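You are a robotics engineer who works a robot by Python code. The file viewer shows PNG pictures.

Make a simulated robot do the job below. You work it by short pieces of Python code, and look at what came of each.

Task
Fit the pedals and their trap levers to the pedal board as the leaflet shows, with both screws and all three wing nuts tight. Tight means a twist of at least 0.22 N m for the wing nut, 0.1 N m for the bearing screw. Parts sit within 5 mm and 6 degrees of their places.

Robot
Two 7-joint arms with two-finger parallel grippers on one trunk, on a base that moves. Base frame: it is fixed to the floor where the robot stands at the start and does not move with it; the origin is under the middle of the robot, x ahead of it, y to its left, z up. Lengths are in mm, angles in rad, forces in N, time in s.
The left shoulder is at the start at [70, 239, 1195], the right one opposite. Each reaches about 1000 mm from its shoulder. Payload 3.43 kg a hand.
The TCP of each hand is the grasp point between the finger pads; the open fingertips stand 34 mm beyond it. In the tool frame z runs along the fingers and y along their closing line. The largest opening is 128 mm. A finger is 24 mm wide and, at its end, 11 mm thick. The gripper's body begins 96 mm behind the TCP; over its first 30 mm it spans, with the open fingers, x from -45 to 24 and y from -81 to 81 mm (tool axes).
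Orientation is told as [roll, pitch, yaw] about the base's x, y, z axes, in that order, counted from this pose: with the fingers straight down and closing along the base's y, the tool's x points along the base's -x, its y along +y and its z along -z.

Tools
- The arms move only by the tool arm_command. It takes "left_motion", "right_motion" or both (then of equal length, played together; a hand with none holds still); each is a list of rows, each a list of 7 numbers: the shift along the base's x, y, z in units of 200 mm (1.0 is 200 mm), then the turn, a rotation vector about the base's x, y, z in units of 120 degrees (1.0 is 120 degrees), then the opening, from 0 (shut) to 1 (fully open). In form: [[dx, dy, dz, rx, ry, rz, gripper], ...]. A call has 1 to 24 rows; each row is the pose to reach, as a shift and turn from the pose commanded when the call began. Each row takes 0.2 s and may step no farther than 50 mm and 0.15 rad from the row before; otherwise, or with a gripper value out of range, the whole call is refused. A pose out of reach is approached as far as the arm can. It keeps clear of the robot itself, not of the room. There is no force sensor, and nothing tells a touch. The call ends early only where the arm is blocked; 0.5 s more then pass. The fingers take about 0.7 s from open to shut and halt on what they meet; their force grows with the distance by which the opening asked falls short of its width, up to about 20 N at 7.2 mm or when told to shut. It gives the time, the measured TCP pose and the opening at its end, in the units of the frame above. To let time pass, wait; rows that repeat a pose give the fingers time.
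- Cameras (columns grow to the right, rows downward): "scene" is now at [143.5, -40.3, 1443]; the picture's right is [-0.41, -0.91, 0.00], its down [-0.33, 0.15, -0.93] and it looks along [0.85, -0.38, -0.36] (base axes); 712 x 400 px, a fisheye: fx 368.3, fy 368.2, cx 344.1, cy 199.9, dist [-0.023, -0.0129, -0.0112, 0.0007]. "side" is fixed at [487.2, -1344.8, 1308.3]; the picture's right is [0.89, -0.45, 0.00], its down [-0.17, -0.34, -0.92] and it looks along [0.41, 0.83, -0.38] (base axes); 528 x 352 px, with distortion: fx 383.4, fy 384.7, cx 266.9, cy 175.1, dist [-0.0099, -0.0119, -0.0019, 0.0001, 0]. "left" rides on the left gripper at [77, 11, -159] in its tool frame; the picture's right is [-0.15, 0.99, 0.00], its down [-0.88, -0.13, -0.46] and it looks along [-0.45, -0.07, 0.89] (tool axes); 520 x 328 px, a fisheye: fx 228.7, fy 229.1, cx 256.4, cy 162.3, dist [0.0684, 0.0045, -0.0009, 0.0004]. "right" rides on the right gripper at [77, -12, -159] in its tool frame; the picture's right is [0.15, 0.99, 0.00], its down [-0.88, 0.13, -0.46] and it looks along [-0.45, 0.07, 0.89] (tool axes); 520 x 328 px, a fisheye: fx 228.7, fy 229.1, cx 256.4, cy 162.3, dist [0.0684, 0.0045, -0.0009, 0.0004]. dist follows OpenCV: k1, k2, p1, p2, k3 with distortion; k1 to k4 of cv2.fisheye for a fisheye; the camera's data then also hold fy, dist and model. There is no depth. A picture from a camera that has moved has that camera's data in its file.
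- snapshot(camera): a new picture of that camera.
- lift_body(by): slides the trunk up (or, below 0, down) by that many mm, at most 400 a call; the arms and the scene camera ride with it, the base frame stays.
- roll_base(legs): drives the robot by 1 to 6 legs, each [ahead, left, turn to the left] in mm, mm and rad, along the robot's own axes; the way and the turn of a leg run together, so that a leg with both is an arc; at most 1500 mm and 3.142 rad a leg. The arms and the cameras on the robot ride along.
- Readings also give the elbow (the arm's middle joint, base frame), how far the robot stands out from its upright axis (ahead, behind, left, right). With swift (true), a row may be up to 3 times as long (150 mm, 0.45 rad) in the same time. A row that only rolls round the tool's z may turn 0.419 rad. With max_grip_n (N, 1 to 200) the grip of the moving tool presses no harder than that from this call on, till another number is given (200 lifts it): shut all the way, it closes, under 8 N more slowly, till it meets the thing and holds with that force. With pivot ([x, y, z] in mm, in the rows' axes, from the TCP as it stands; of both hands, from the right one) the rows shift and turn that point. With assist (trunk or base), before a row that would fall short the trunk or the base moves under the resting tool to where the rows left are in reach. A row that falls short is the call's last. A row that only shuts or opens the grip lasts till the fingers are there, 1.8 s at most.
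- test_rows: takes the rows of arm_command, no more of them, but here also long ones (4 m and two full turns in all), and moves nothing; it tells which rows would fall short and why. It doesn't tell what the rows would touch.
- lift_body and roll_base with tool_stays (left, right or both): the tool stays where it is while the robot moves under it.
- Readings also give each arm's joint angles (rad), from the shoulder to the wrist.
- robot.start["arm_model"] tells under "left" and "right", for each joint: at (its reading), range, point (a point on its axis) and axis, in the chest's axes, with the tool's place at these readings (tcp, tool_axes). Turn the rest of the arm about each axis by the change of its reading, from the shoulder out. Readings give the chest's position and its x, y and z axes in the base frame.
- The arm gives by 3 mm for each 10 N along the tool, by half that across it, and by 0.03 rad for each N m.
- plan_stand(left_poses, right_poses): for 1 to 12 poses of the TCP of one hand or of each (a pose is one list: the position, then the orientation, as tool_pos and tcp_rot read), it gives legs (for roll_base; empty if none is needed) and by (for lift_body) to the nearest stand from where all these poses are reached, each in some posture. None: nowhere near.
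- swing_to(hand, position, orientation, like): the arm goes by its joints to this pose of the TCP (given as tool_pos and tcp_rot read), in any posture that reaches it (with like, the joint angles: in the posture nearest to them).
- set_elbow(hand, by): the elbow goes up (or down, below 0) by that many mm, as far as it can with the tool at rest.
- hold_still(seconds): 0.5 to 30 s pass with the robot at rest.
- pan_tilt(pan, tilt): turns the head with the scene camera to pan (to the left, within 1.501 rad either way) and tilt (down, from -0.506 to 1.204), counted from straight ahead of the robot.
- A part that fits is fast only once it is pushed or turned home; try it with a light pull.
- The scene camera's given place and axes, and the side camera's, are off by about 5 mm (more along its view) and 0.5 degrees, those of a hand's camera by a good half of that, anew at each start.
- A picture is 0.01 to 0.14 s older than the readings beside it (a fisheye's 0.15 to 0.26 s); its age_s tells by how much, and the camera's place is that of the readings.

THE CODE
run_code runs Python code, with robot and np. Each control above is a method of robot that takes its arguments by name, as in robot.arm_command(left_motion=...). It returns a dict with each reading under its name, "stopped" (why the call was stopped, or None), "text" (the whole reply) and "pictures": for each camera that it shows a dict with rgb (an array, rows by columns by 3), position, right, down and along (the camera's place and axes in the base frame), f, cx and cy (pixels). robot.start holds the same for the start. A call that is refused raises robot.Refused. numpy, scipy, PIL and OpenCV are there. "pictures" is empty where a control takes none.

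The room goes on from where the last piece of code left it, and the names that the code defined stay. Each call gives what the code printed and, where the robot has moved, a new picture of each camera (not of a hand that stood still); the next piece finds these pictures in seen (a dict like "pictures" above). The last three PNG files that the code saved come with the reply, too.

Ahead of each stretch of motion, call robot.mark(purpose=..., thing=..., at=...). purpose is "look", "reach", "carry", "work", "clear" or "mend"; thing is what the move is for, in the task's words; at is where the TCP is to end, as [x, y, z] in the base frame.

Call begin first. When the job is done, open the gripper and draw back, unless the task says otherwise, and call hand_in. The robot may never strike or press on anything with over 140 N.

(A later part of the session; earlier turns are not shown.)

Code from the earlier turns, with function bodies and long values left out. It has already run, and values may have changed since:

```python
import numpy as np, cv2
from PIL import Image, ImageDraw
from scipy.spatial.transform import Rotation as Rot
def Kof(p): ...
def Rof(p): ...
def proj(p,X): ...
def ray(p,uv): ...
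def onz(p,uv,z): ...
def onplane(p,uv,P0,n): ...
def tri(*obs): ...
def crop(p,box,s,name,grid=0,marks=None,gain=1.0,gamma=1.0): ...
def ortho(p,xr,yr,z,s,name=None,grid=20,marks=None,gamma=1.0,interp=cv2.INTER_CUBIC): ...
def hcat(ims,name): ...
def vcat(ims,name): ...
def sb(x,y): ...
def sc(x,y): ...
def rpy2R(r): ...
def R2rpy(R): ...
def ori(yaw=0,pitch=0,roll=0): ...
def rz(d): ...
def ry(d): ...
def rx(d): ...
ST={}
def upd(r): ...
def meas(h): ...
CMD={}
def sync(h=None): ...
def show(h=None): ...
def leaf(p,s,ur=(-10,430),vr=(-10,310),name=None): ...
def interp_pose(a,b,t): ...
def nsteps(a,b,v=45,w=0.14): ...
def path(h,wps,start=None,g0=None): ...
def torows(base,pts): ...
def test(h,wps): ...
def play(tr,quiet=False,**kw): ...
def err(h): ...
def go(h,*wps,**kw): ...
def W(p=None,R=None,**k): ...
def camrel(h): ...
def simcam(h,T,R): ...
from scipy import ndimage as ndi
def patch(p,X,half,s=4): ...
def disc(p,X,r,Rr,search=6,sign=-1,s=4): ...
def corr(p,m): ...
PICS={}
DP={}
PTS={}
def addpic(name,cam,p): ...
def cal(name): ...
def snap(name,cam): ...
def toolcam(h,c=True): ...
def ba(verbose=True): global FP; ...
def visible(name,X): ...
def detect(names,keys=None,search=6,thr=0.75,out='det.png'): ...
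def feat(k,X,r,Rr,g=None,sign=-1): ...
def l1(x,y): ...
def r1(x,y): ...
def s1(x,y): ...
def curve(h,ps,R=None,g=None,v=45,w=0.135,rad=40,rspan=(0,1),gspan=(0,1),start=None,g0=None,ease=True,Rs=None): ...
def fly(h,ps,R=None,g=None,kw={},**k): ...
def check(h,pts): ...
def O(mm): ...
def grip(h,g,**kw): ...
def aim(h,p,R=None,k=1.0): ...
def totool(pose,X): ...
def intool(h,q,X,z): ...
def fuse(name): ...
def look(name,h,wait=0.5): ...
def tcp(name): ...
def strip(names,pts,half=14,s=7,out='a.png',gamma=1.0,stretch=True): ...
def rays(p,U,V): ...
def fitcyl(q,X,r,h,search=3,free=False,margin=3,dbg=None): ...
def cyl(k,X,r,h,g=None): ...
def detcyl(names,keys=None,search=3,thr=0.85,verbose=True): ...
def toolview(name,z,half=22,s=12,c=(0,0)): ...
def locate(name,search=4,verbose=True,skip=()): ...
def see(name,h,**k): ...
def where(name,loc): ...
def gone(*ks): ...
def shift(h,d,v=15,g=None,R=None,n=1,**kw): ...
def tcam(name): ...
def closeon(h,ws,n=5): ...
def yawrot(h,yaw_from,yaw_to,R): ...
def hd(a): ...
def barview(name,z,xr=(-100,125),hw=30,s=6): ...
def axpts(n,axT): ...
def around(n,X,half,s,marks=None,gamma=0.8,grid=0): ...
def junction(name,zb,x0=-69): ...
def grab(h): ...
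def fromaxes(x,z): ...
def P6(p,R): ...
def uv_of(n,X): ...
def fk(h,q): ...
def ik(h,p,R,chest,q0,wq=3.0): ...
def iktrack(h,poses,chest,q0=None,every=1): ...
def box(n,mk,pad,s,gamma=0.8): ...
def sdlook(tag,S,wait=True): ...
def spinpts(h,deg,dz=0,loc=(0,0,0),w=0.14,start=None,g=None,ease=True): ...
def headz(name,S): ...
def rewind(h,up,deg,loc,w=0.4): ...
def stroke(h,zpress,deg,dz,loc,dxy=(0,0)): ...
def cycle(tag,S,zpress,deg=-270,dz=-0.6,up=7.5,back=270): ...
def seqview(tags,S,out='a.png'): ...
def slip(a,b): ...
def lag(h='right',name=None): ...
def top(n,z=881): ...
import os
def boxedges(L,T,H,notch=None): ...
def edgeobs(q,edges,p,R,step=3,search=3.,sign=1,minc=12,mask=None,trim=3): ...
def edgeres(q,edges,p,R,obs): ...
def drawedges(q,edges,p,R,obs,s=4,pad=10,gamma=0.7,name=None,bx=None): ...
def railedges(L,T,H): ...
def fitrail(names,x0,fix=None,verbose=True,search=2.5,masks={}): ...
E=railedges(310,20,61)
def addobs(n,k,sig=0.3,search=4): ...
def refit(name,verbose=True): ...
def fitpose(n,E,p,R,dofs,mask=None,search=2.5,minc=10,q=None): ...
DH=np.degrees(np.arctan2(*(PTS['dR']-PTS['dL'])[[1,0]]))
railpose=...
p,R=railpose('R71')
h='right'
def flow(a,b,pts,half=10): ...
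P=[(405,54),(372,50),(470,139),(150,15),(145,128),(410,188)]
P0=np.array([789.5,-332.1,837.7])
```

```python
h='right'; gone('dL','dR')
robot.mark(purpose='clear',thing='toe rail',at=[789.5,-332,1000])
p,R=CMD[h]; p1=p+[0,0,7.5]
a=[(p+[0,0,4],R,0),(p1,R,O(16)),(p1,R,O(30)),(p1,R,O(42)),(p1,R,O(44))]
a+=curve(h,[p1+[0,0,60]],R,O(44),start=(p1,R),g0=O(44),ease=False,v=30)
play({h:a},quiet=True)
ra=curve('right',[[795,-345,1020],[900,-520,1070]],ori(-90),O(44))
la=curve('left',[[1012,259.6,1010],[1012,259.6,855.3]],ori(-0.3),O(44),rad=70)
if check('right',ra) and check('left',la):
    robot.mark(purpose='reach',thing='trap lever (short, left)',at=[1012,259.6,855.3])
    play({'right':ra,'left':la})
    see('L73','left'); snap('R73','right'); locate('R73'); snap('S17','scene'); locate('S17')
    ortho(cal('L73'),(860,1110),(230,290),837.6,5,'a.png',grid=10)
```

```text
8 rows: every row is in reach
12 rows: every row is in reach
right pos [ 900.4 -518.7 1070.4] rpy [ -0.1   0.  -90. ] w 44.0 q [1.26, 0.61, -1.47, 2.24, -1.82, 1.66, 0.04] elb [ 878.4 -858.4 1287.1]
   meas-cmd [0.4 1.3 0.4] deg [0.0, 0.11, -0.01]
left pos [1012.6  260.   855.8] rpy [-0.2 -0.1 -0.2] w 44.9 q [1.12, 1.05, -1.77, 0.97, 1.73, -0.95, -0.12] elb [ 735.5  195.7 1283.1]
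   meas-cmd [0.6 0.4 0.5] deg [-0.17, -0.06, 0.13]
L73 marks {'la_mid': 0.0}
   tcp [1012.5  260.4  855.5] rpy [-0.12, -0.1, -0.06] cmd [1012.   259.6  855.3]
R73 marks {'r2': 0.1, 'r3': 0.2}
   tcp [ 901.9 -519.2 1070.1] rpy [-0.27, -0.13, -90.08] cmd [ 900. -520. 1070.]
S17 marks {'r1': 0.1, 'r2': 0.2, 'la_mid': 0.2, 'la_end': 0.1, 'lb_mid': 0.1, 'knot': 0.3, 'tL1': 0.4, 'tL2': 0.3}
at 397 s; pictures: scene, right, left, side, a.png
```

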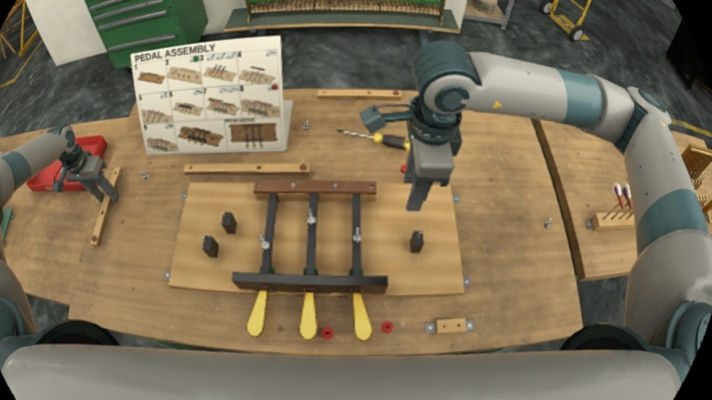

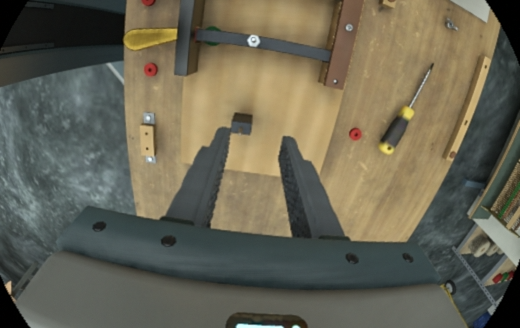

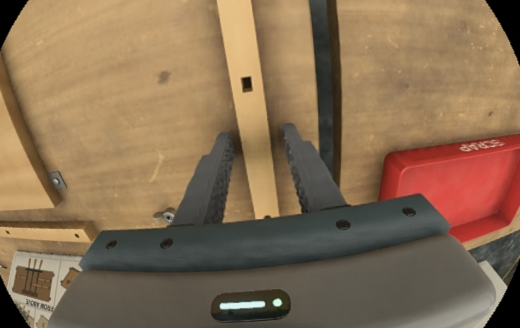

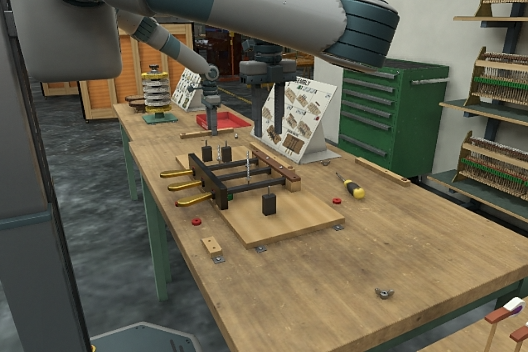

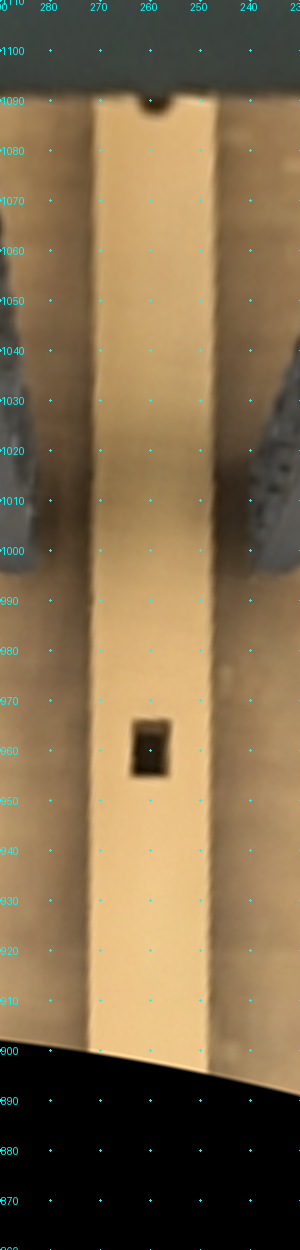

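```python
SG={'uL':np.array([866,-237.6,935.]),'uM':np.array([925.5,-332.8,935.]),'uR':np.array([884.5,-428,935.])}
cand={k:sorted([(int(np.linalg.norm(cal(n)['position']-X)),n) for n in PICS if PICS[n][0] in('left','right') and n in DP and int(n[1:])>=37 and visible(n,X)])[:22] for k,X in SG.items()}
print(cand)
rows=[]
for k,X in SG.items():
    ims=[]
    for d,n in cand[k][:12]:
        im=around(n,X,9,6,marks=[X],gamma=1.2); ImageDraw.Draw(im).text((1,1),n,fill='cyan'); ims.append(im)
    hcat(ims,'c.png'); rows.append(Image.open('c.png').copy())
vcat(rows,'a.png')
vcat([around('R72',SG['uL']-[0,0,25],45,8,marks=[SG['uL'],SG['uL']-[0,0,42]],gamma=1.2),around('D69',SG['uR']-[0,0,25],30,12,marks=[SG['uR'],SG['uR']-[0,0,42]])],'b.png'); os.remove('c.png')
```

```text
{'uL': [(161, 'R70'), (170, 'R69'), (185, 'R68'), (321, 'L65'), (332, 'R40'), (335, 'R43'), (336, 'R38'), (358, 'R52'), (362, 'R37'), (362, 'R51'), (362, 'R62'), (363, 'R50'), (365, 'R48'), (365, 'R49'), (366, 'R46'), (366, 'R47'), (367, 'R45'), (368, 'R44'), (369, 'R42'), (379, 'R53'), (580, 'R65'), (590, 'R63')], 'uM': [(213, 'R70'), (220, 'R69'), (232, 'R68'), (293, 'R40'), (296, 'R43'), (298, 'R38'), (300, 'R41'), (312, 'R52'), (316, 'R51'), (318, 'R53'), (320, 'R50'), (324, 'R48'), (324, 'R49'), (325, 'R46'), (325, 'R47'), (326, 'R45'), (327, 'R37'), (327, 'R44'), (327, 'R62'), (328, 'R42'), (331, 'R61'), (332, 'R60')], 'uR': [(287, 'R73'), (307, 'R53'), (335, 'R61'), (341, 'R52'), (345, 'R60'), (346, 'R41'), (346, 'R59'), (347, 'R57'), (347, 'R58'), (348, 'R51'), (348, 'R56'), (349, 'R54'), (349, 'R55'), (356, 'R50'), (363, 'R48'), (363, 'R49'), (364, 'R46'), (364, 'R47'), (365, 'R45'), (366, 'R44'), (367, 'R42'), (433, 'R65')]}
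at 397 s; pictures: a.png, b.png
```

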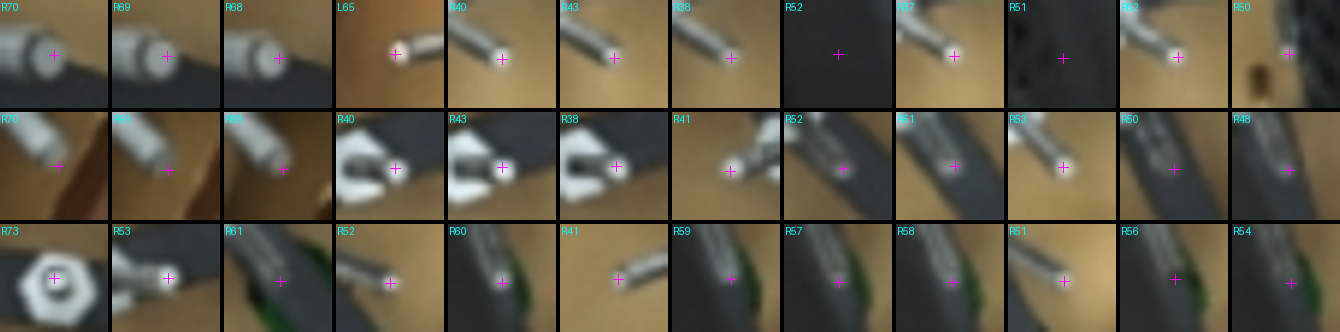

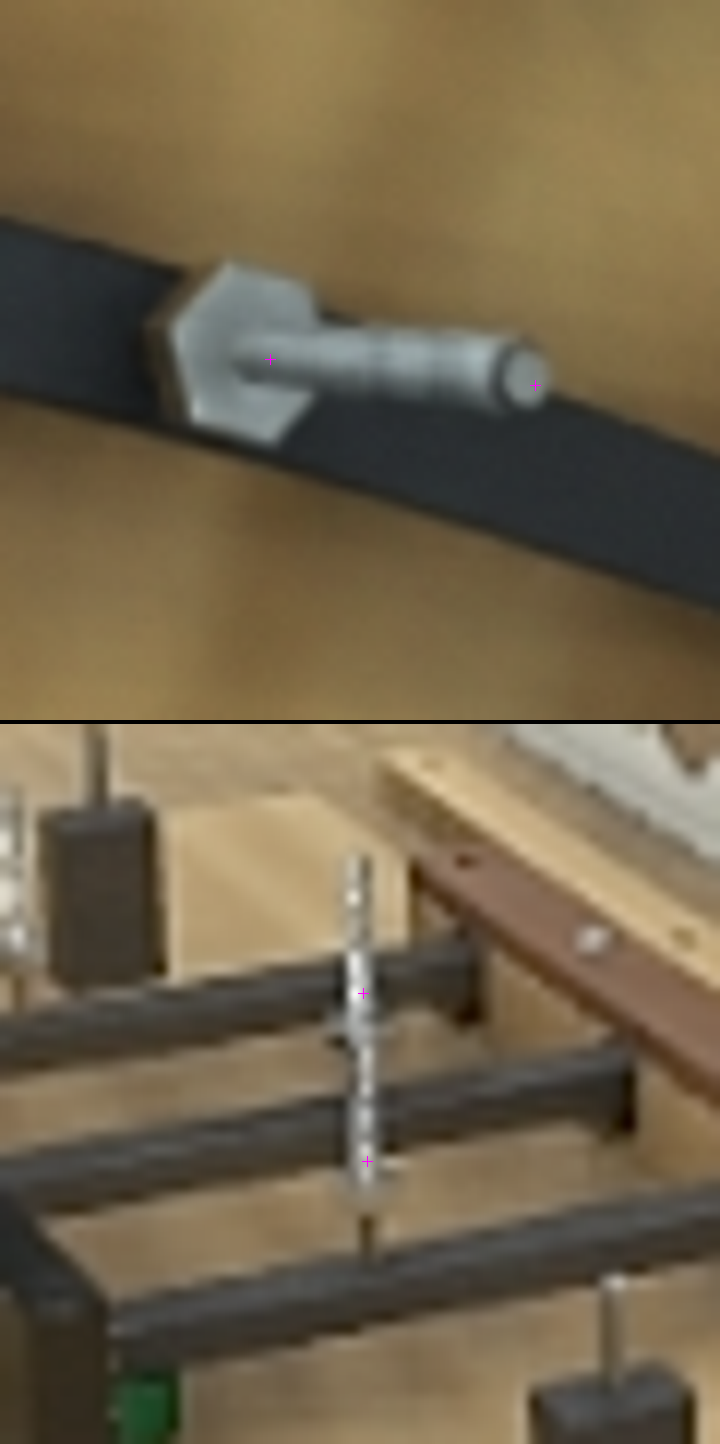

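```python
def blob(n,X,sig=0.9,r=2.0,uv=None):
    q=cal(n); uv=proj(q,X) if uv is None else np.array(uv,float); g=ndi.gaussian_filter(q['rgb'][...,2].astype(np.float32),sig)
    o=np.arange(-r,r+.01,0.05); U,V=np.meshgrid(uv[0]+o,uv[1]+o)
    P=ndi.map_coordinates(g,[V,U],order=3); i,j=np.unravel_index(P.argmax(),P.shape); return np.array([U[i,j],V[i,j]])
man={'uL':{'R70':(-1.2,.45),'R69':(-1.45,.5),'R68':(-1.8,.2)},'uM':{'R70':(-.5,-1.4),'R69':(-1.1,-1.6),'R68':(-.5,-1.3)},'uR':{}}
auto={'uL':['L65','R40','R43','R38','R37','R62'],'uM':['R40','R43','R38','R41','R53','L65','R65'],'uR':['R73','R53','R52','R41','R51','L65','R65']}
U={}
for k,X in SG.items():
    ob=[(cal(n),proj(cal(n),X)+d) for n,d in man[k].items()]+[(cal(n),blob(n,X,0.7,1.6)) for n in auto[k]]
    U[k],e=tri(*ob); print(k,U[k].round(2).tolist(),e.round(1))
for k,t in(('uL','tL1'),('uM','tL2'),('uR','tR')): d=PTS[t]-U[k]; print(k,'to post',np.hypot(*d[:2]).round(1),np.degrees(np.arctan2(d[1],d[0])).round(2))
h='left'; p,R=CMD[h]; p=p+[6,-0.7,0]; R=rz(-0.3)@R
play({h:[((p+CMD[h][0])/2,R,O(40)),(p,R,O(36)),(p,R,O(33)),(p,R,O(26)),(p,R,O(20))]},max_grip_n=200,quiet=True); grip(h,0,quiet=True)
gone('la_mid','la_end'); look('L74','left'); show('left')
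q=tcam('L74'); zt=837.6
hcat([ortho(q,(-85,75),(-20,20),17.9,7,None,grid=10),crop(q,(215,50,315,230),6,None)],'a.png')
```

```text
uL [865.77, -237.77, 933.42] [0.7 0.5 0.5 0.4 0.1 0.1 0.2 0.1 0.2]
uM [925.19, -332.32, 932.57] [1.3 0.5 1.  0.2 0.4 0.3 0.1 0.5 0.4 1.3]
uR [884.23, -428.32, 933.23] [0.6 0.1 0.5 0.4 0.4 0.7 0.1]
uL to post 131.1 89.67
uM to post 190.1 89.6
uR to post 130.0 -90.16
left pos [1017.6  260.1  855.9] rpy [-0.1 -0.1 -0.6] w 23.5 q [1.12, 1.04, -1.76, 0.96, 1.73, -0.96, -0.12] elb [ 740.1  192.8 1281.8]
at 400 s; pictures: scene, left, side, a.png
```

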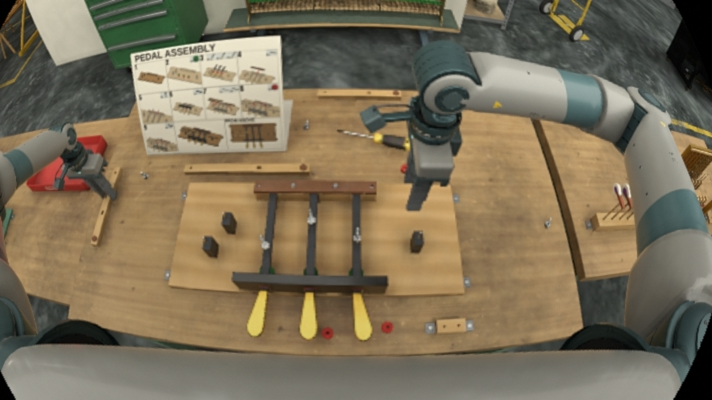

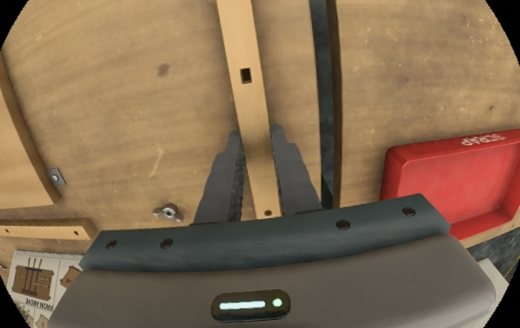

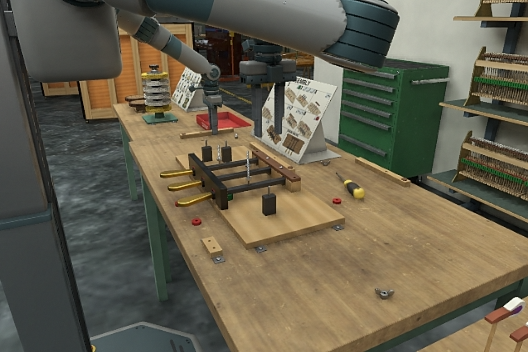

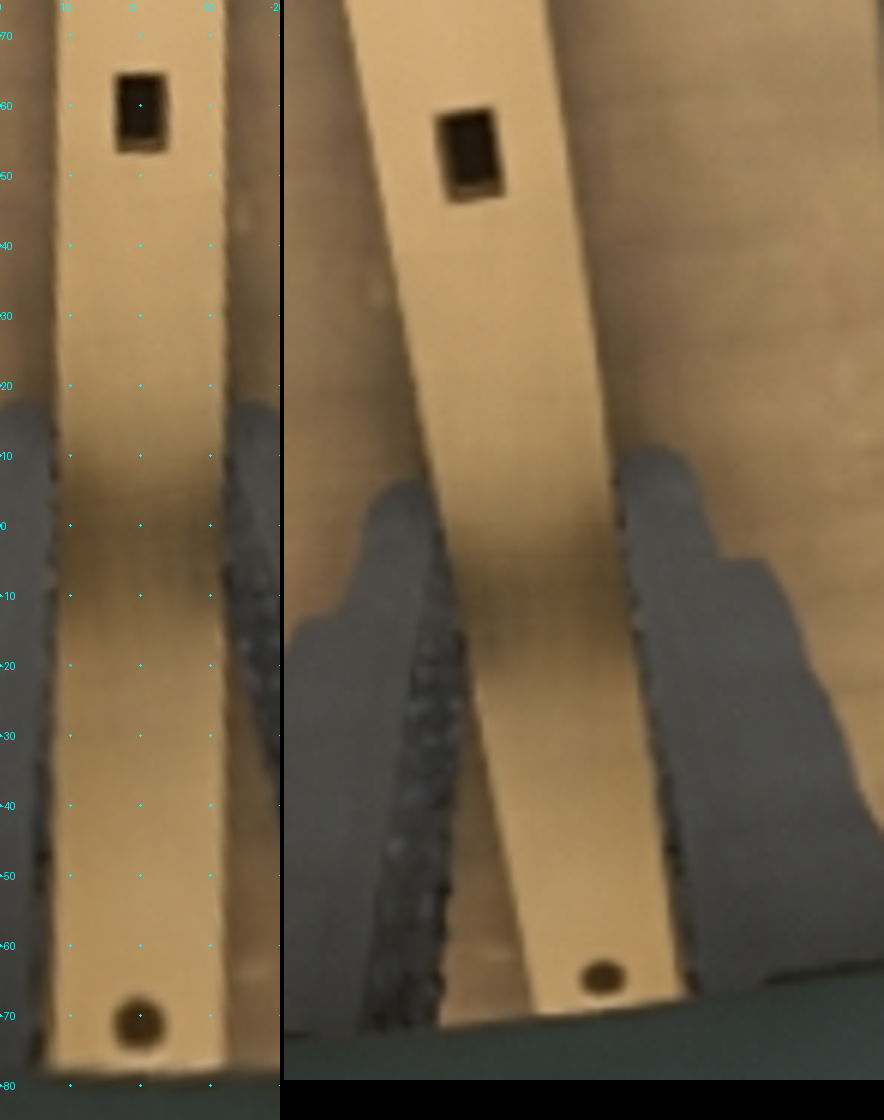

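```python
def rect(q,X,a,b,search=3,s=5):
    """dark rectangle a (along x) by b, by its edges"""
    half=12; P=patch(q,np.array(X,float),half,s).sum(2); o=(np.arange(P.shape[0])-(P.shape[0]-1)/2)/s; c=len(o)//2; out=[]
    for prof,w in((P[:,c-int(b*s/4):c+int(b*s/4)+1].mean(1),a),(P[c-int(a*s/4):c+int(a*s/4)+1].mean(0),b)):
        g=ndi.gaussian_filter1d(prof,1.5,order=1); lo=np.abs(o+w/2)<1.6; hi=np.abs(o-w/2)<1.6
        wl=np.maximum(-g,0)**3*lo; wh=np.maximum(g,0)**3*hi; out.append(((wl@o)/wl.sum(),(wh@o)/wh.sum()))
    return np.array([X[0]-np.mean(out[0]),X[1]-np.mean(out[1]),X[2]]),np.round([np.ptp(out[0]),np.ptp(out[1])],1).tolist()
q=tcam('L74'); HE,c=disc(q,[-71.2,0,17.9],3.7,6.3,search=3); HS,sz=rect(q,[58.9,0,17.9],11,7.4); print(HE.round(2).tolist(),c,HS.round(2).tolist(),sz)
for k in U: PTS[k]=U[k].copy(); PTS[k][2]=933.2
h='left'; Rt=ori(-90.33); T=np.r_[U['uL'][:2],0]-Rt@(HE*[1,1,0]); T[2]=933.3+35.9+6; print(T)
pts=curve(h,[[1018,259,1005],[T[0],T[1],1015],T],Rt,rspan=(0.18,0.8),v=42,rad=60)
if check(h,pts):
    robot.mark(purpose='carry',thing='trap lever (short, left)',at=[T[0],T[1],929])
    play({h:pts}); see('L75','left',skip=('tL1',))
    q=tcam('L75'); print(disc(q,HE,3.7,6.3,search=3),rect(q,HS,11,7.4))
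    snap('S18','scene'); locate('S18',skip=('tL1',)); snap('D70','side'); locate('D70',skip=('tL1',))
    q=cal('L75'); crop(q,(120,0,400,240),4,'a.png',marks=proj(q,[PTS[k] for k in('uL','uM','uR','tL1','tL2','tR')]))
```

```text
[-71.34, 0.1, 17.9] 0.9885889887809753 [58.79, -0.26, 17.9] [11.3, 7.4]
[ 866.1 -166.4  975.2]
19 rows: every row is in reach
left pos [ 866.2 -167.   977. ] rpy [ -0.2  -0.5 -90.2] w 23.5 q [1.32, 0.89, -1.86, 2.29, 1.12, -1.32, -0.1] elb [ 802.6  153.5 1307.9]
   meas-cmd [ 0.1 -0.6  1.8] deg [-0.46, 0.17, 0.09]
L75 marks {'lb_mid': 0.3, 'tL2': 0.2}
   tcp [ 867.1 -166.8  976.5] rpy [-0.15, -0.49, -90.27] cmd [ 866.1 -166.4  975.2]
(array([-71.4,   0. ,  17.9]), 0.9888458251953125) (array([58.9, -0.3, 17.9]), [11.2, 7.6])
S18 marks {'r1': 0.3, 'r2': 0.6, 'lb_mid': 0.1, 'knot': 0.2}
D70 marks {'r2': 0.0, 'r3': 0.0}
at 405 s; pictures: scene, left, side, a.png
```

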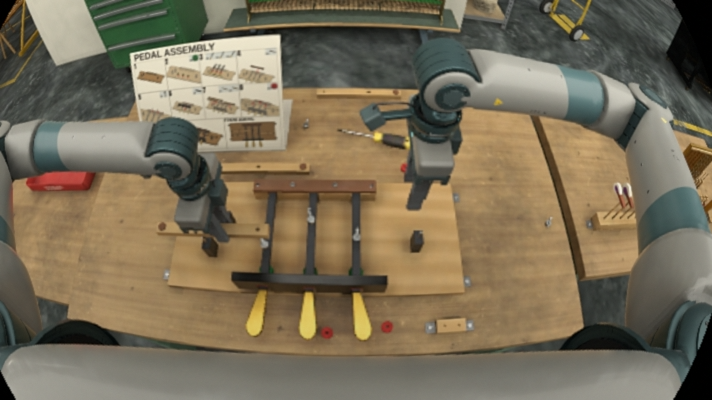

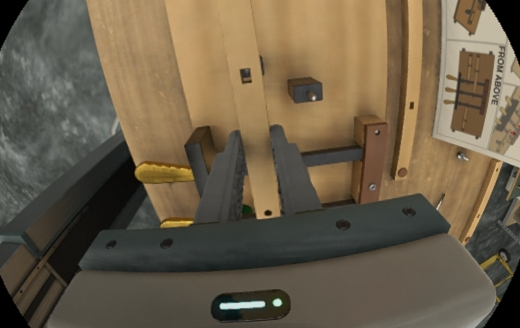

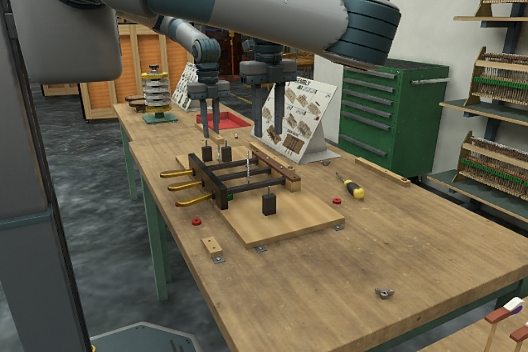

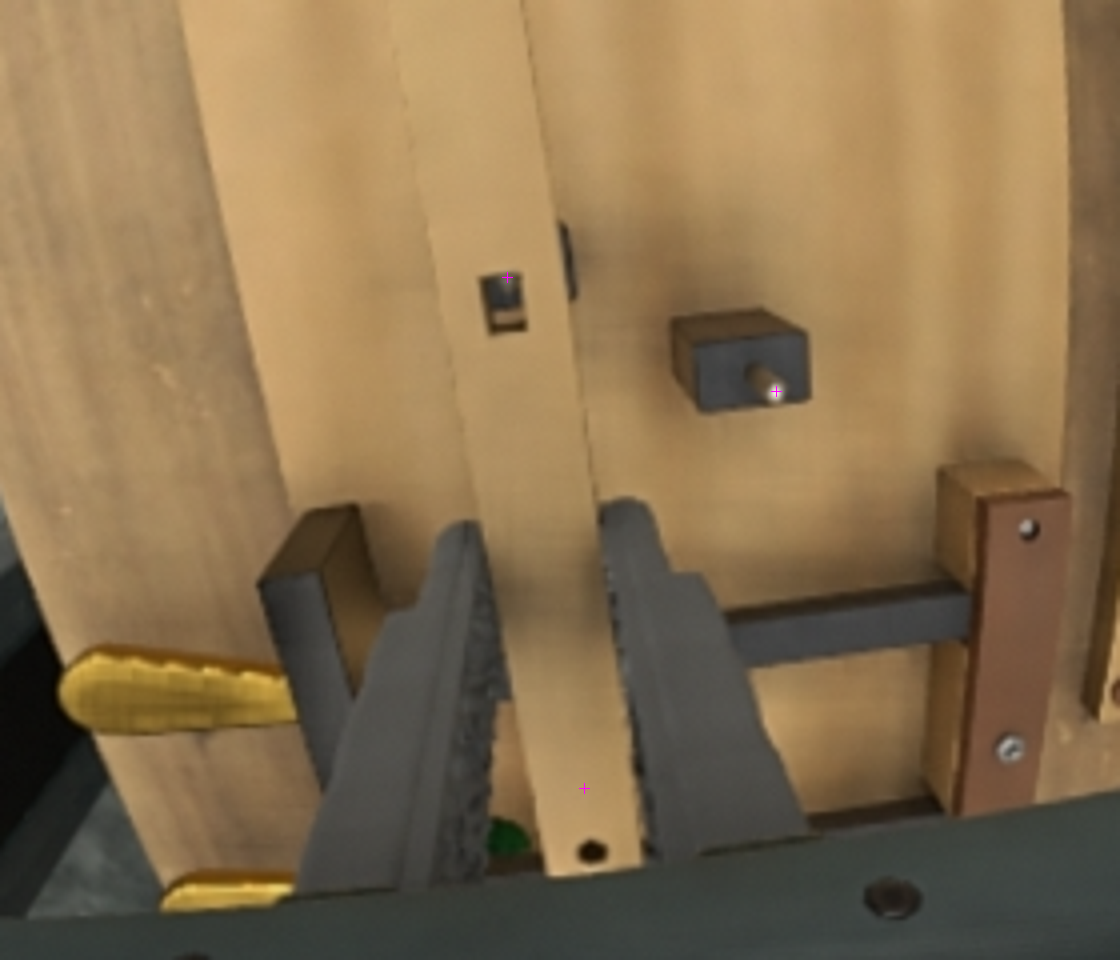

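```python
def levoff(n,stud,post,zb=35.9):
    a=where(n,[HE[0],HE[1],zb]); b=where(n,[HS[0],HS[1],zb]); print(n,'hole-stud',(a-PTS[stud]).round(2).tolist(),'slot-pin',(b-PTS[post]).round(2).tolist()); return a,b
def levfix(h,n,stud,post,dz,zb=35.9,k=1.0):
    a,b=levoff(n,stud,post,zb); T,R=tcp(n); u=b-a; v=PTS[post]-PTS[stud]
    dy=np.degrees(np.arctan2(v[1],v[0])-np.arctan2(u[1],u[0])); dy=(dy+180)%360-180
    a2=T+rz(dy)@(a-T); d=k*(PTS[stud]-a2); d[2]=dz; print('   fix',d.round(2).tolist(),'yaw',round(dy,2)); return d,rz(k*dy)@CMD[h][1]
h='left'; d,R=levfix(h,'L75','uL','tL1',-4.5)
go(h,W(None,R,d=d,v=3)); see('L76',h,skip=('tL1',)); _=levfix(h,'L76','uL','tL1',0)
```

```text
L75 hole-stud [1.06, -0.68, 8.0] slot-pin [0.55, -1.63, 24.97]
   fix [-0.78, 0.68, -4.5] yaw -0.22
left pos [ 864.4 -165.6  971.6] rpy [ -0.2  -0.5 -90.2] w 23.5 q [1.31, 0.89, -1.86, 2.29, 1.11, -1.31, -0.1] elb [ 800.1  154.7 1307.6]
   meas-cmd [-0.9  0.1  0.9] deg [-0.46, 0.18, 0.31]
L76 marks {'lb_mid': 0.3, 'tL2': 0.2}
   tcp [ 865.5 -165.9  971.2] rpy [-0.17, -0.5, -90.28] cmd [ 865.3 -165.7  970.7]
L76 hole-stud [-0.62, 0.27, 2.72] slot-pin [-1.11, -0.68, 19.68]
   fix [0.89, -0.27, 0.0] yaw -0.21
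at 406 s; pictures: scene, left, side
```

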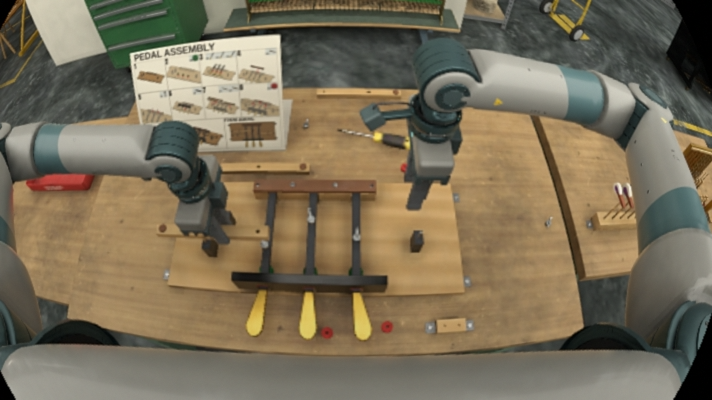

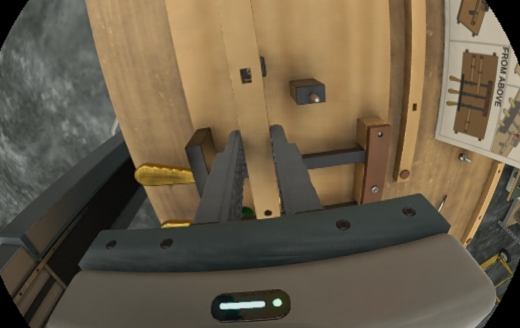

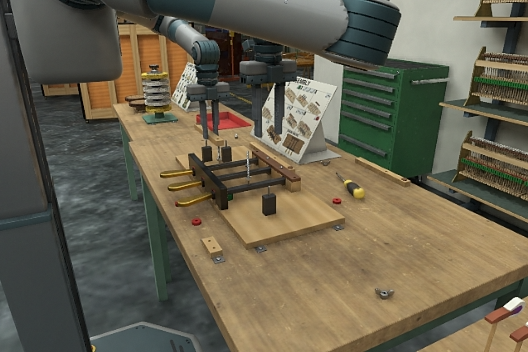

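```python
h='left'
go(h,W(None,rz(-0.1)@CMD[h][1],d=[0.6,-0.1,-2],v=3),W(None,None,d=[0,0,-11],v=3)); see('L77',h,skip=('tL1',)); _=levfix(h,'L77','uL','tL1',0)
q=tcam('L77'); print(disc(q,HE,3.7,6.3,search=3),rect(q,HS,11,7.4))
q=cal('L77'); crop(q,(200,40,330,230),5,'a.png')
```

```text
left pos [ 867.1 -165.7  958.1] rpy [ -0.2  -0.5 -90.2] w 23.5 q [1.28, 0.89, -1.87, 2.27, 1.08, -1.3, -0.1] elb [ 803.3  152.5 1300.6]
   meas-cmd [1.2 0.1 0.4] deg [-0.46, 0.18, 0.41]
L77 marks {'lb_mid': 0.4, 'tL2': 0.3}
   tcp [ 866.5 -166.   958.1] rpy [-0.2, -0.49, -90.26] cmd [ 865.9 -165.8  957.7]
L77 hole-stud [0.44, 0.1, -10.37] slot-pin [-0.09, -0.84, 6.6]
   fix [-0.15, -0.11, 0.0] yaw -0.23
(array([-71.4,   0.1,  17.9]), 0.9847302436828613) (array([58.9, -0.2, 17.9]), [11.2, 7.8])
at 408 s; pictures: scene, left, side, a.png
```

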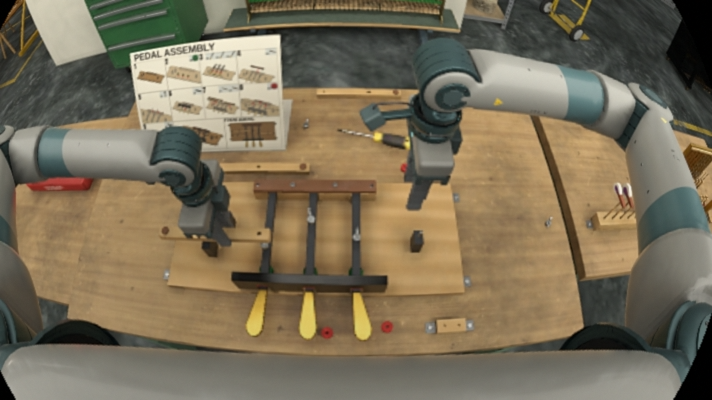

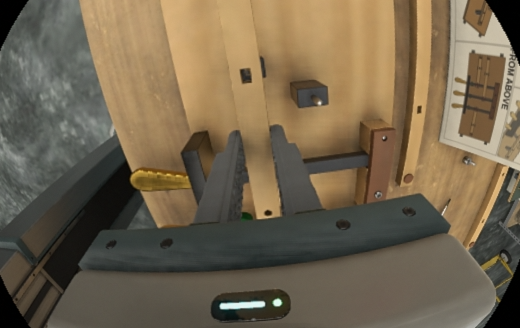

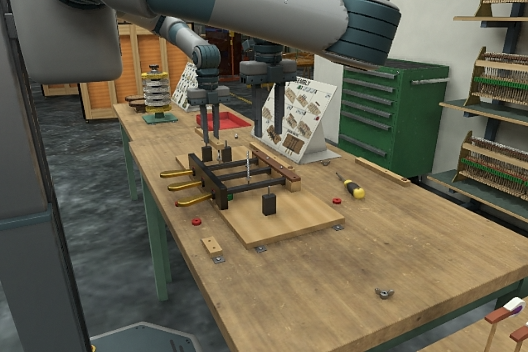

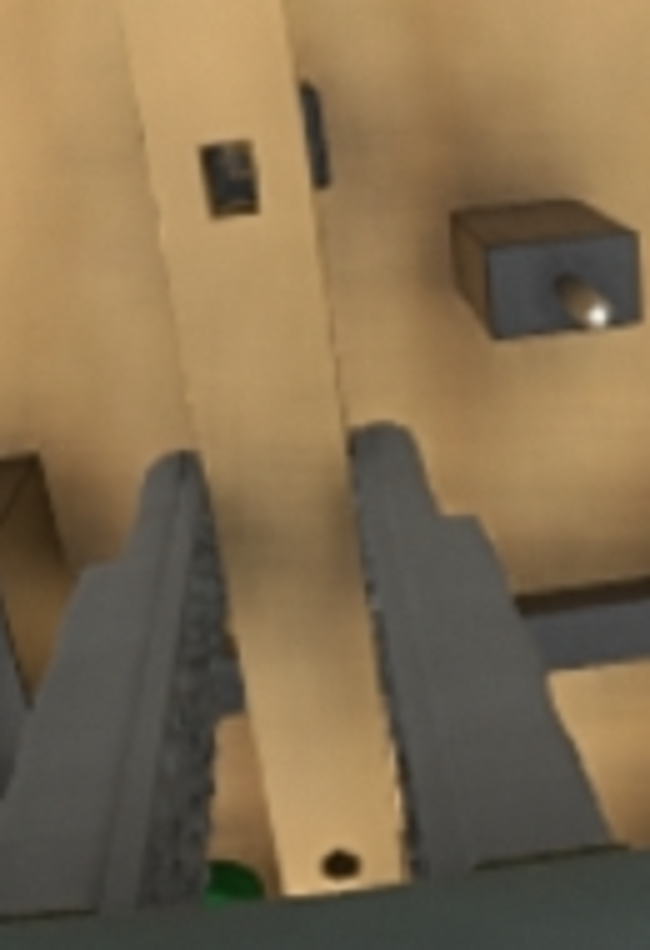

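```python
q=cal('L77'); uv=np.array([565.5/5+199.5,285.3/5+39.5]); zs=np.arange(880,900,0.1)
zp=zs[np.argmin([np.linalg.norm(proj(q,[926.5,-142.3,z])-uv) for z in zs])]; print('post top',zp)
h='left'; dz=zp-921.7-0.8
go(h,W(None,None,d=[0,0.2,-12],v=4),W(None,None,d=[0,0,dz+12],v=5)); see('L78',h,skip=('tL1',)); _=levoff('L78','uL','tL1')
q=tcam('L78'); print(disc(q,HE,3.7,6.3,search=3),rect(q,HS,11,7.4))
snap('D71','side'); locate('D71',skip=('tL1',))
q=cal('L78'); hcat([crop(q,(200,40,330,230),4,None),around('D71',[866,-170,900],40,9)],'a.png')
```

```text
post top 889.4000000000021
left pos [ 865.9 -166.2  926.6] rpy [ -0.2  -0.3 -90.2] w 23.5 q [1.23, 0.87, -1.88, 2.21, 1.02, -1.26, -0.11] elb [ 805.   146.9 1279. ]
   meas-cmd [ 0.  -0.6  2. ] deg [-0.34, 0.17, 0.41]
L78 marks {'lb_mid': 0.4, 'tL2': 0.2}
   tcp [ 866.2 -164.9  925.7] rpy [-0.14, -0.26, -90.33] cmd [ 865.9 -165.6  924.6]
L78 hole-stud [0.07, 1.36, -43.12] slot-pin [-0.3, 0.42, -25.62]
(array([-70.6,   0.7,  17.9]), 0.69636070728302) (array([58.8, -0.2, 17.9]), [11.2, 8.3])
D71 marks {'r2': 0.0, 'r3': 0.0}
at 411 s; pictures: scene, left, side, a.png
```

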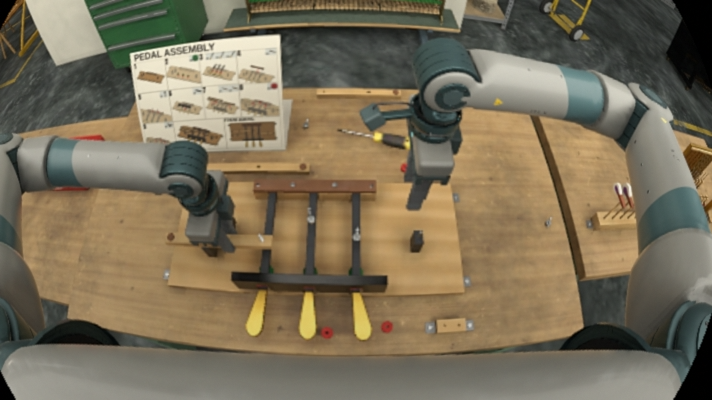

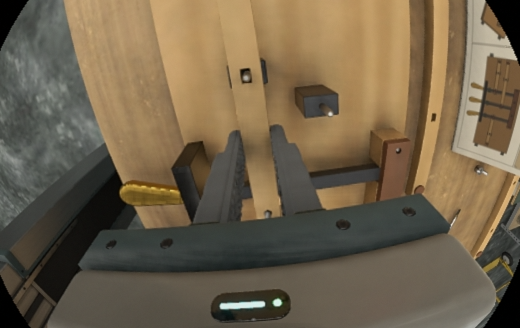

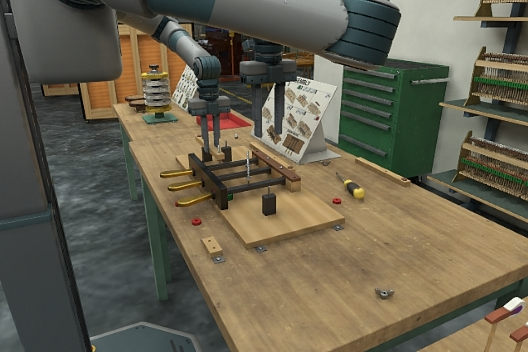

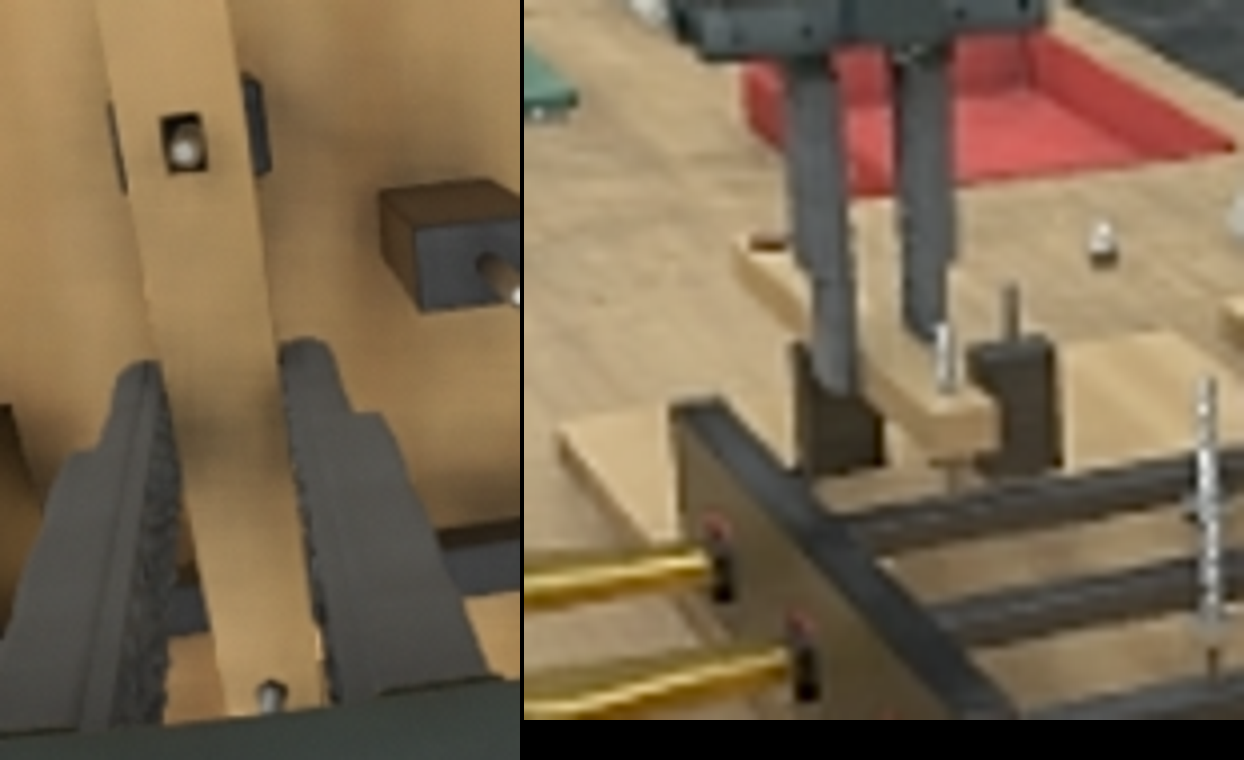

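```python
ch=np.array(ST['chest position']); print(ch)
q=iktrack('left',[([866,-166,1000],ori(-90)),([1096,-101,960],ori(-90)),([1096,-101,855],ori(-90)),([1096,-101,980],ori(-90)),([950,-200,1010],ori(0)),([926,-227,1010],ori(89.6)),([926,-227,926],ori(89.6))],ch)
for n in('L75','L76','L65','S17','R68'):
    if visible(n,[1097,4,837.5]): print(n,disc(cal(n),[1097.5,4,837.5],3.7,8,search=6))
ortho(cal('S17'),(1070,1120),(-330,40),837.5,4,'a.png',grid=10)
```

```text
[ 459.5 -399.9 1391.9]
left [ 866. -166. 1000.] q [1.35, 0.9, -1.83, 2.32, 1.17, -1.36, -0.09] err 0.0 elbow [ 806.9  156.3 1320.3]
left [1096. -101.  960.] q [1.35, 0.74, -1.76, 1.5, 1.42, -1.23, -0.76] err 0.0 elbow [ 854.1  104.6 1313. ]
left [1096. -101.  855.] q [1.2, 0.65, -1.78, 1.31, 1.37, -1.08, -0.83] err 0.0 elbow [ 858.    74.4 1255.5]
left [1096. -101.  980.] q [1.38, 0.75, -1.75, 1.53, 1.44, -1.26, -0.76] err 0.0 elbow [ 853.1  108.7 1323.2]
left [ 950. -200. 1010.] q [1.3, 0.77, -1.65, 2.08, 1.27, -1.43, 1.33] err 0.0 elbow [ 841.9  115.6 1301.7]
left [ 926. -227. 1010.] q [1.15, 0.72, -1.49, 2.14, 1.21, -1.57, 2.97] err 0.0 elbow [ 839.4   99.7 1257. ]
left [ 926. -227.  926.] q [1.04, 0.7, -1.56, 2.02, 1.06, -1.46, 2.91] err 0.0 elbow [ 825.8   91.4 1216.4]
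L65 (array([1097.5,    4. ,  837.5]), 0.0)
S17 (array([1099. ,    4.2,  837.5]), 0.9520224928855896)
at 411 s; pictures: a.png
```

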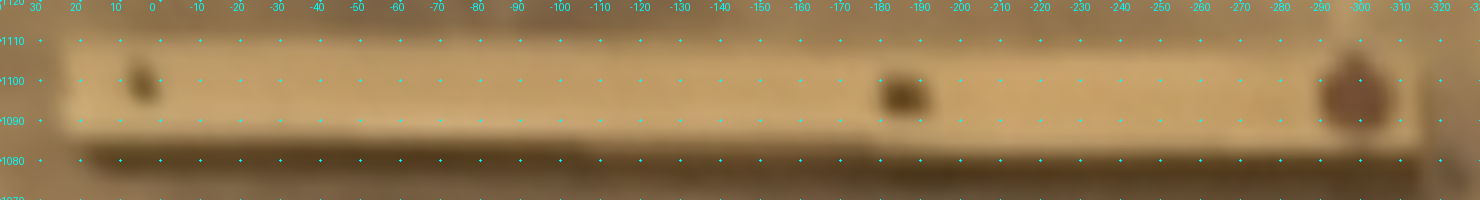

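```python
h='left'
chain=[W([866,-166,1000],ori(-90)),W([1097.3,-100.8,960],ori(-90.9)),W([1097.3,-100.8,855.3],ori(-90.9)),W([1097.3,-100.8,980],ori(-90.9)),W([1000,-170,1010],ori(-45)),W([950,-200,1010],ori(0)),W([930,-220,1000],ori(45)),W([925.6,-227.6,985],ori(89.6)),W([925.6,-227.6,925],ori(89.6)),W([925.6,-227.6,925],ori(91.5))]
r=test(h,chain)
if 'every row is in reach' in r['text']:
    robot.mark(purpose='clear',thing='trap lever (short, left)',at=[866,-166,990])
    p,R=CMD[h]; p1=p+[0,0,1]; gone('tL1')
    a=[(p1,R,O(18)),(p1,R,O(28)),(p1,R,O(38)),(p1,R,O(42)),(p1+[0,0,15],R,O(42)),(p1+[0,0,40],R,O(42))]
    play({h:a},quiet=True)
    robot.mark(purpose='reach',thing='trap lever (long)',at=[1097.3,-100.8,855.3])
    fly(h,[[866,-166,995],[1097.3,-100.8,975],[1097.3,-100.8,855.3]],ori(-90.9),O(42),rad=55)
    see('L79',h); snap('S19','scene'); locate('S19')
    q=tcam('L79'); ortho(q,(-90,125),(-20,20),17.9,5,'a.png',grid=10)
```

```text
every row is in reach
left pos [1097.5 -101.2  856. ] rpy [  0.1  -0.1 -90.9] w 42.3 q [1.21, 0.65, -1.79, 1.32, 1.37, -1.08, -0.83] elb [ 856.1   74.2 1260.3]
   meas-cmd [ 0.2 -0.4  0.7] deg [-0.06, -0.11, 0.03]
L79 no landmarks
S19 marks {'r1': 0.1, 'r2': 0.6, 'lb_mid': 0.1, 'knot': 0.2}
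at 416 s; pictures: scene, left, side, a.png
```

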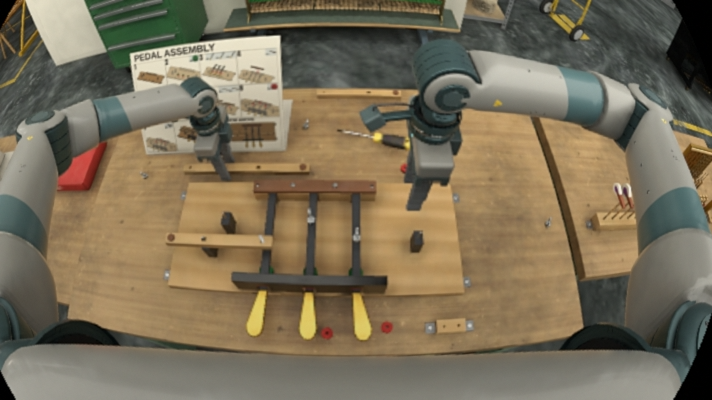

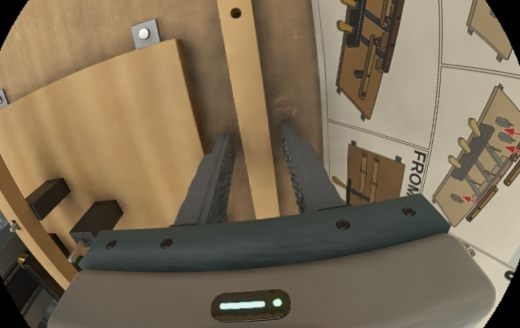

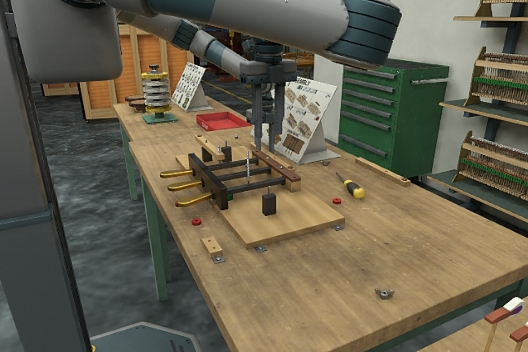

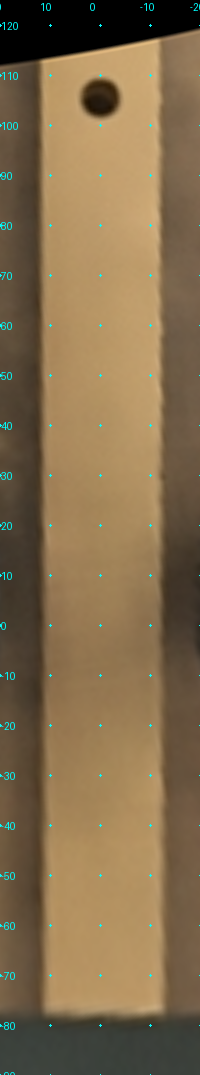

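```python
h='left'; p,R=CMD[h]
play({h:[(p,R,O(33)),(p,R,O(26)),(p,R,O(20))]},max_grip_n=200,quiet=True); grip(h,0,quiet=True)
gone('lb_mid'); look('L80',h); show(h)
def levedges(name,xs,z=17.9):
    q=tcam(name); g=q['rgb'].astype(np.float32).mean(2); out=[]
    for x in xs:
        ys=np.arange(-17,17,0.1); P=np.stack([np.stack([np.full_like(ys,x+d),ys,np.full_like(ys,z)],1) for d in np.arange(-4,4.1,1)])
        uv=proj(q,P.reshape(-1,3)).reshape(P.shape[0],-1,2).astype(np.float32); pr=cv2.remap(g,uv[...,0],uv[...,1],cv2.INTER_CUBIC).mean(0)
        gr=ndi.gaussian_filter1d(pr,3,order=1); a=ys[np.argmax(gr*(ys<-9))]; b=ys[np.argmin(gr*(ys>9))]; out.append((x,(a+b)/2,b-a))
    return np.array(out)
q=tcam('L80'); HE,c=disc(q,[105.5,0,17.9],3.7,6.3,search=3); ed=levedges('L80',[-70,-55,-40,30,50,70,90]); print(HE.round(2).tolist(),c); print(ed.T.round(2).tolist())
co=np.polyfit(ed[:,0],ed[:,1],1); HS=np.array([HE[0]-190,np.polyval(co,HE[0]-190),17.9]); print(HS)
Rt=ori(89.6); T=np.r_[PTS['uM'][:2],0]-Rt@(HE*[1,1,0]); T[2]=933.3+35.9+6; print(T)
pts=curve(h,[[1097.3,-100.8,1005],[940,-190,1010],[T[0],T[1],1005],T],Rt,rspan=(0.36,0.93),v=42,rad=50,Rs=yawrot(h,-90.9,89.6,Rt))
far=[(p_+R_@[-215,0,36]) for p_,R_,g_ in pts]; print('pad end max x',max(f[0] for f in far),'min margin to leaflet',min(1165+(f[2]-820)*0.553-f[0] for f in far if -260<f[1]<190))
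if check(h,pts):
    robot.mark(purpose='carry',thing='trap lever (long)',at=[T[0],T[1],925.5])
    play({h:pts}); see('L81',h,skip=('tL2',))
    q=tcam('L81'); print(disc(q,HE,3.7,6.3,search=3)); print(levedges('L81',[-70,-55,-40,30,50,70,90]).T.round(2).tolist())
    snap('S20','scene'); locate('S20',skip=('tL2',)); snap('D72','side'); locate('D72',skip=('tL2',))
    q=cal('L81'); crop(q,(120,0,400,240),4,'a.png',marks=proj(q,[PTS[k] for k in('uL','uM','uR','tL1','tL2','tR')]))
    crop(PICS['L79'][1],(300,0,520,260),5,'b.png')
```

```text
left pos [1097.6 -101.4  856.1] rpy [  0.   -0.1 -90.9] w 23.4 q [1.21, 0.65, -1.79, 1.32, 1.37, -1.08, -0.84] elb [ 855.6   73.3 1259.3]
[105.47, 0.29, 17.9] 0.984740138053894
[[-70.0, -55.0, -40.0, 30.0, 50.0, 70.0, 90.0], [-0.5, -0.4, -0.25, 0.1, 0.1, 0.25, 0.2], [23.8, 23.8, 23.9, 23.6, 23.6, 23.7, 23.6]]
[-84.5  -0.5  17.9]
[ 926.2 -226.9  975.2]
pad end max x 1223.22533324578 min margin to leaflet 25.645697538375316
29 rows: every row is in reach
left pos [ 926.4 -226.5  977.7] rpy [ 0.2  0.  89.5] w 23.4 q [1.17, 0.72, -1.6, 2.11, 1.16, -1.48, 2.97] elb [ 836.2   98.2 1258.2]
   meas-cmd [0.2 0.4 2.5] deg [0.0, 0.23, -0.1]
L81 no landmarks
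(array([105.9,   0.3,  17.9]), 0.8182893395423889)
[[-70.0, -55.0, -40.0, 30.0, 50.0, 70.0, 90.0], [1.25, 1.1, 0.55, 0.05, 0.25, 0.3, 0.35], [25.1, 24.0, 22.7, 23.9, 23.7, 23.2, 23.7]]
S20 marks {'r1': 0.3, 'r2': 0.6, 'knot': 0.1}
D72 marks {'r2': 0.0, 'r3': 0.0}
at 426 s; pictures: scene, left, side, a.png, b.png
```

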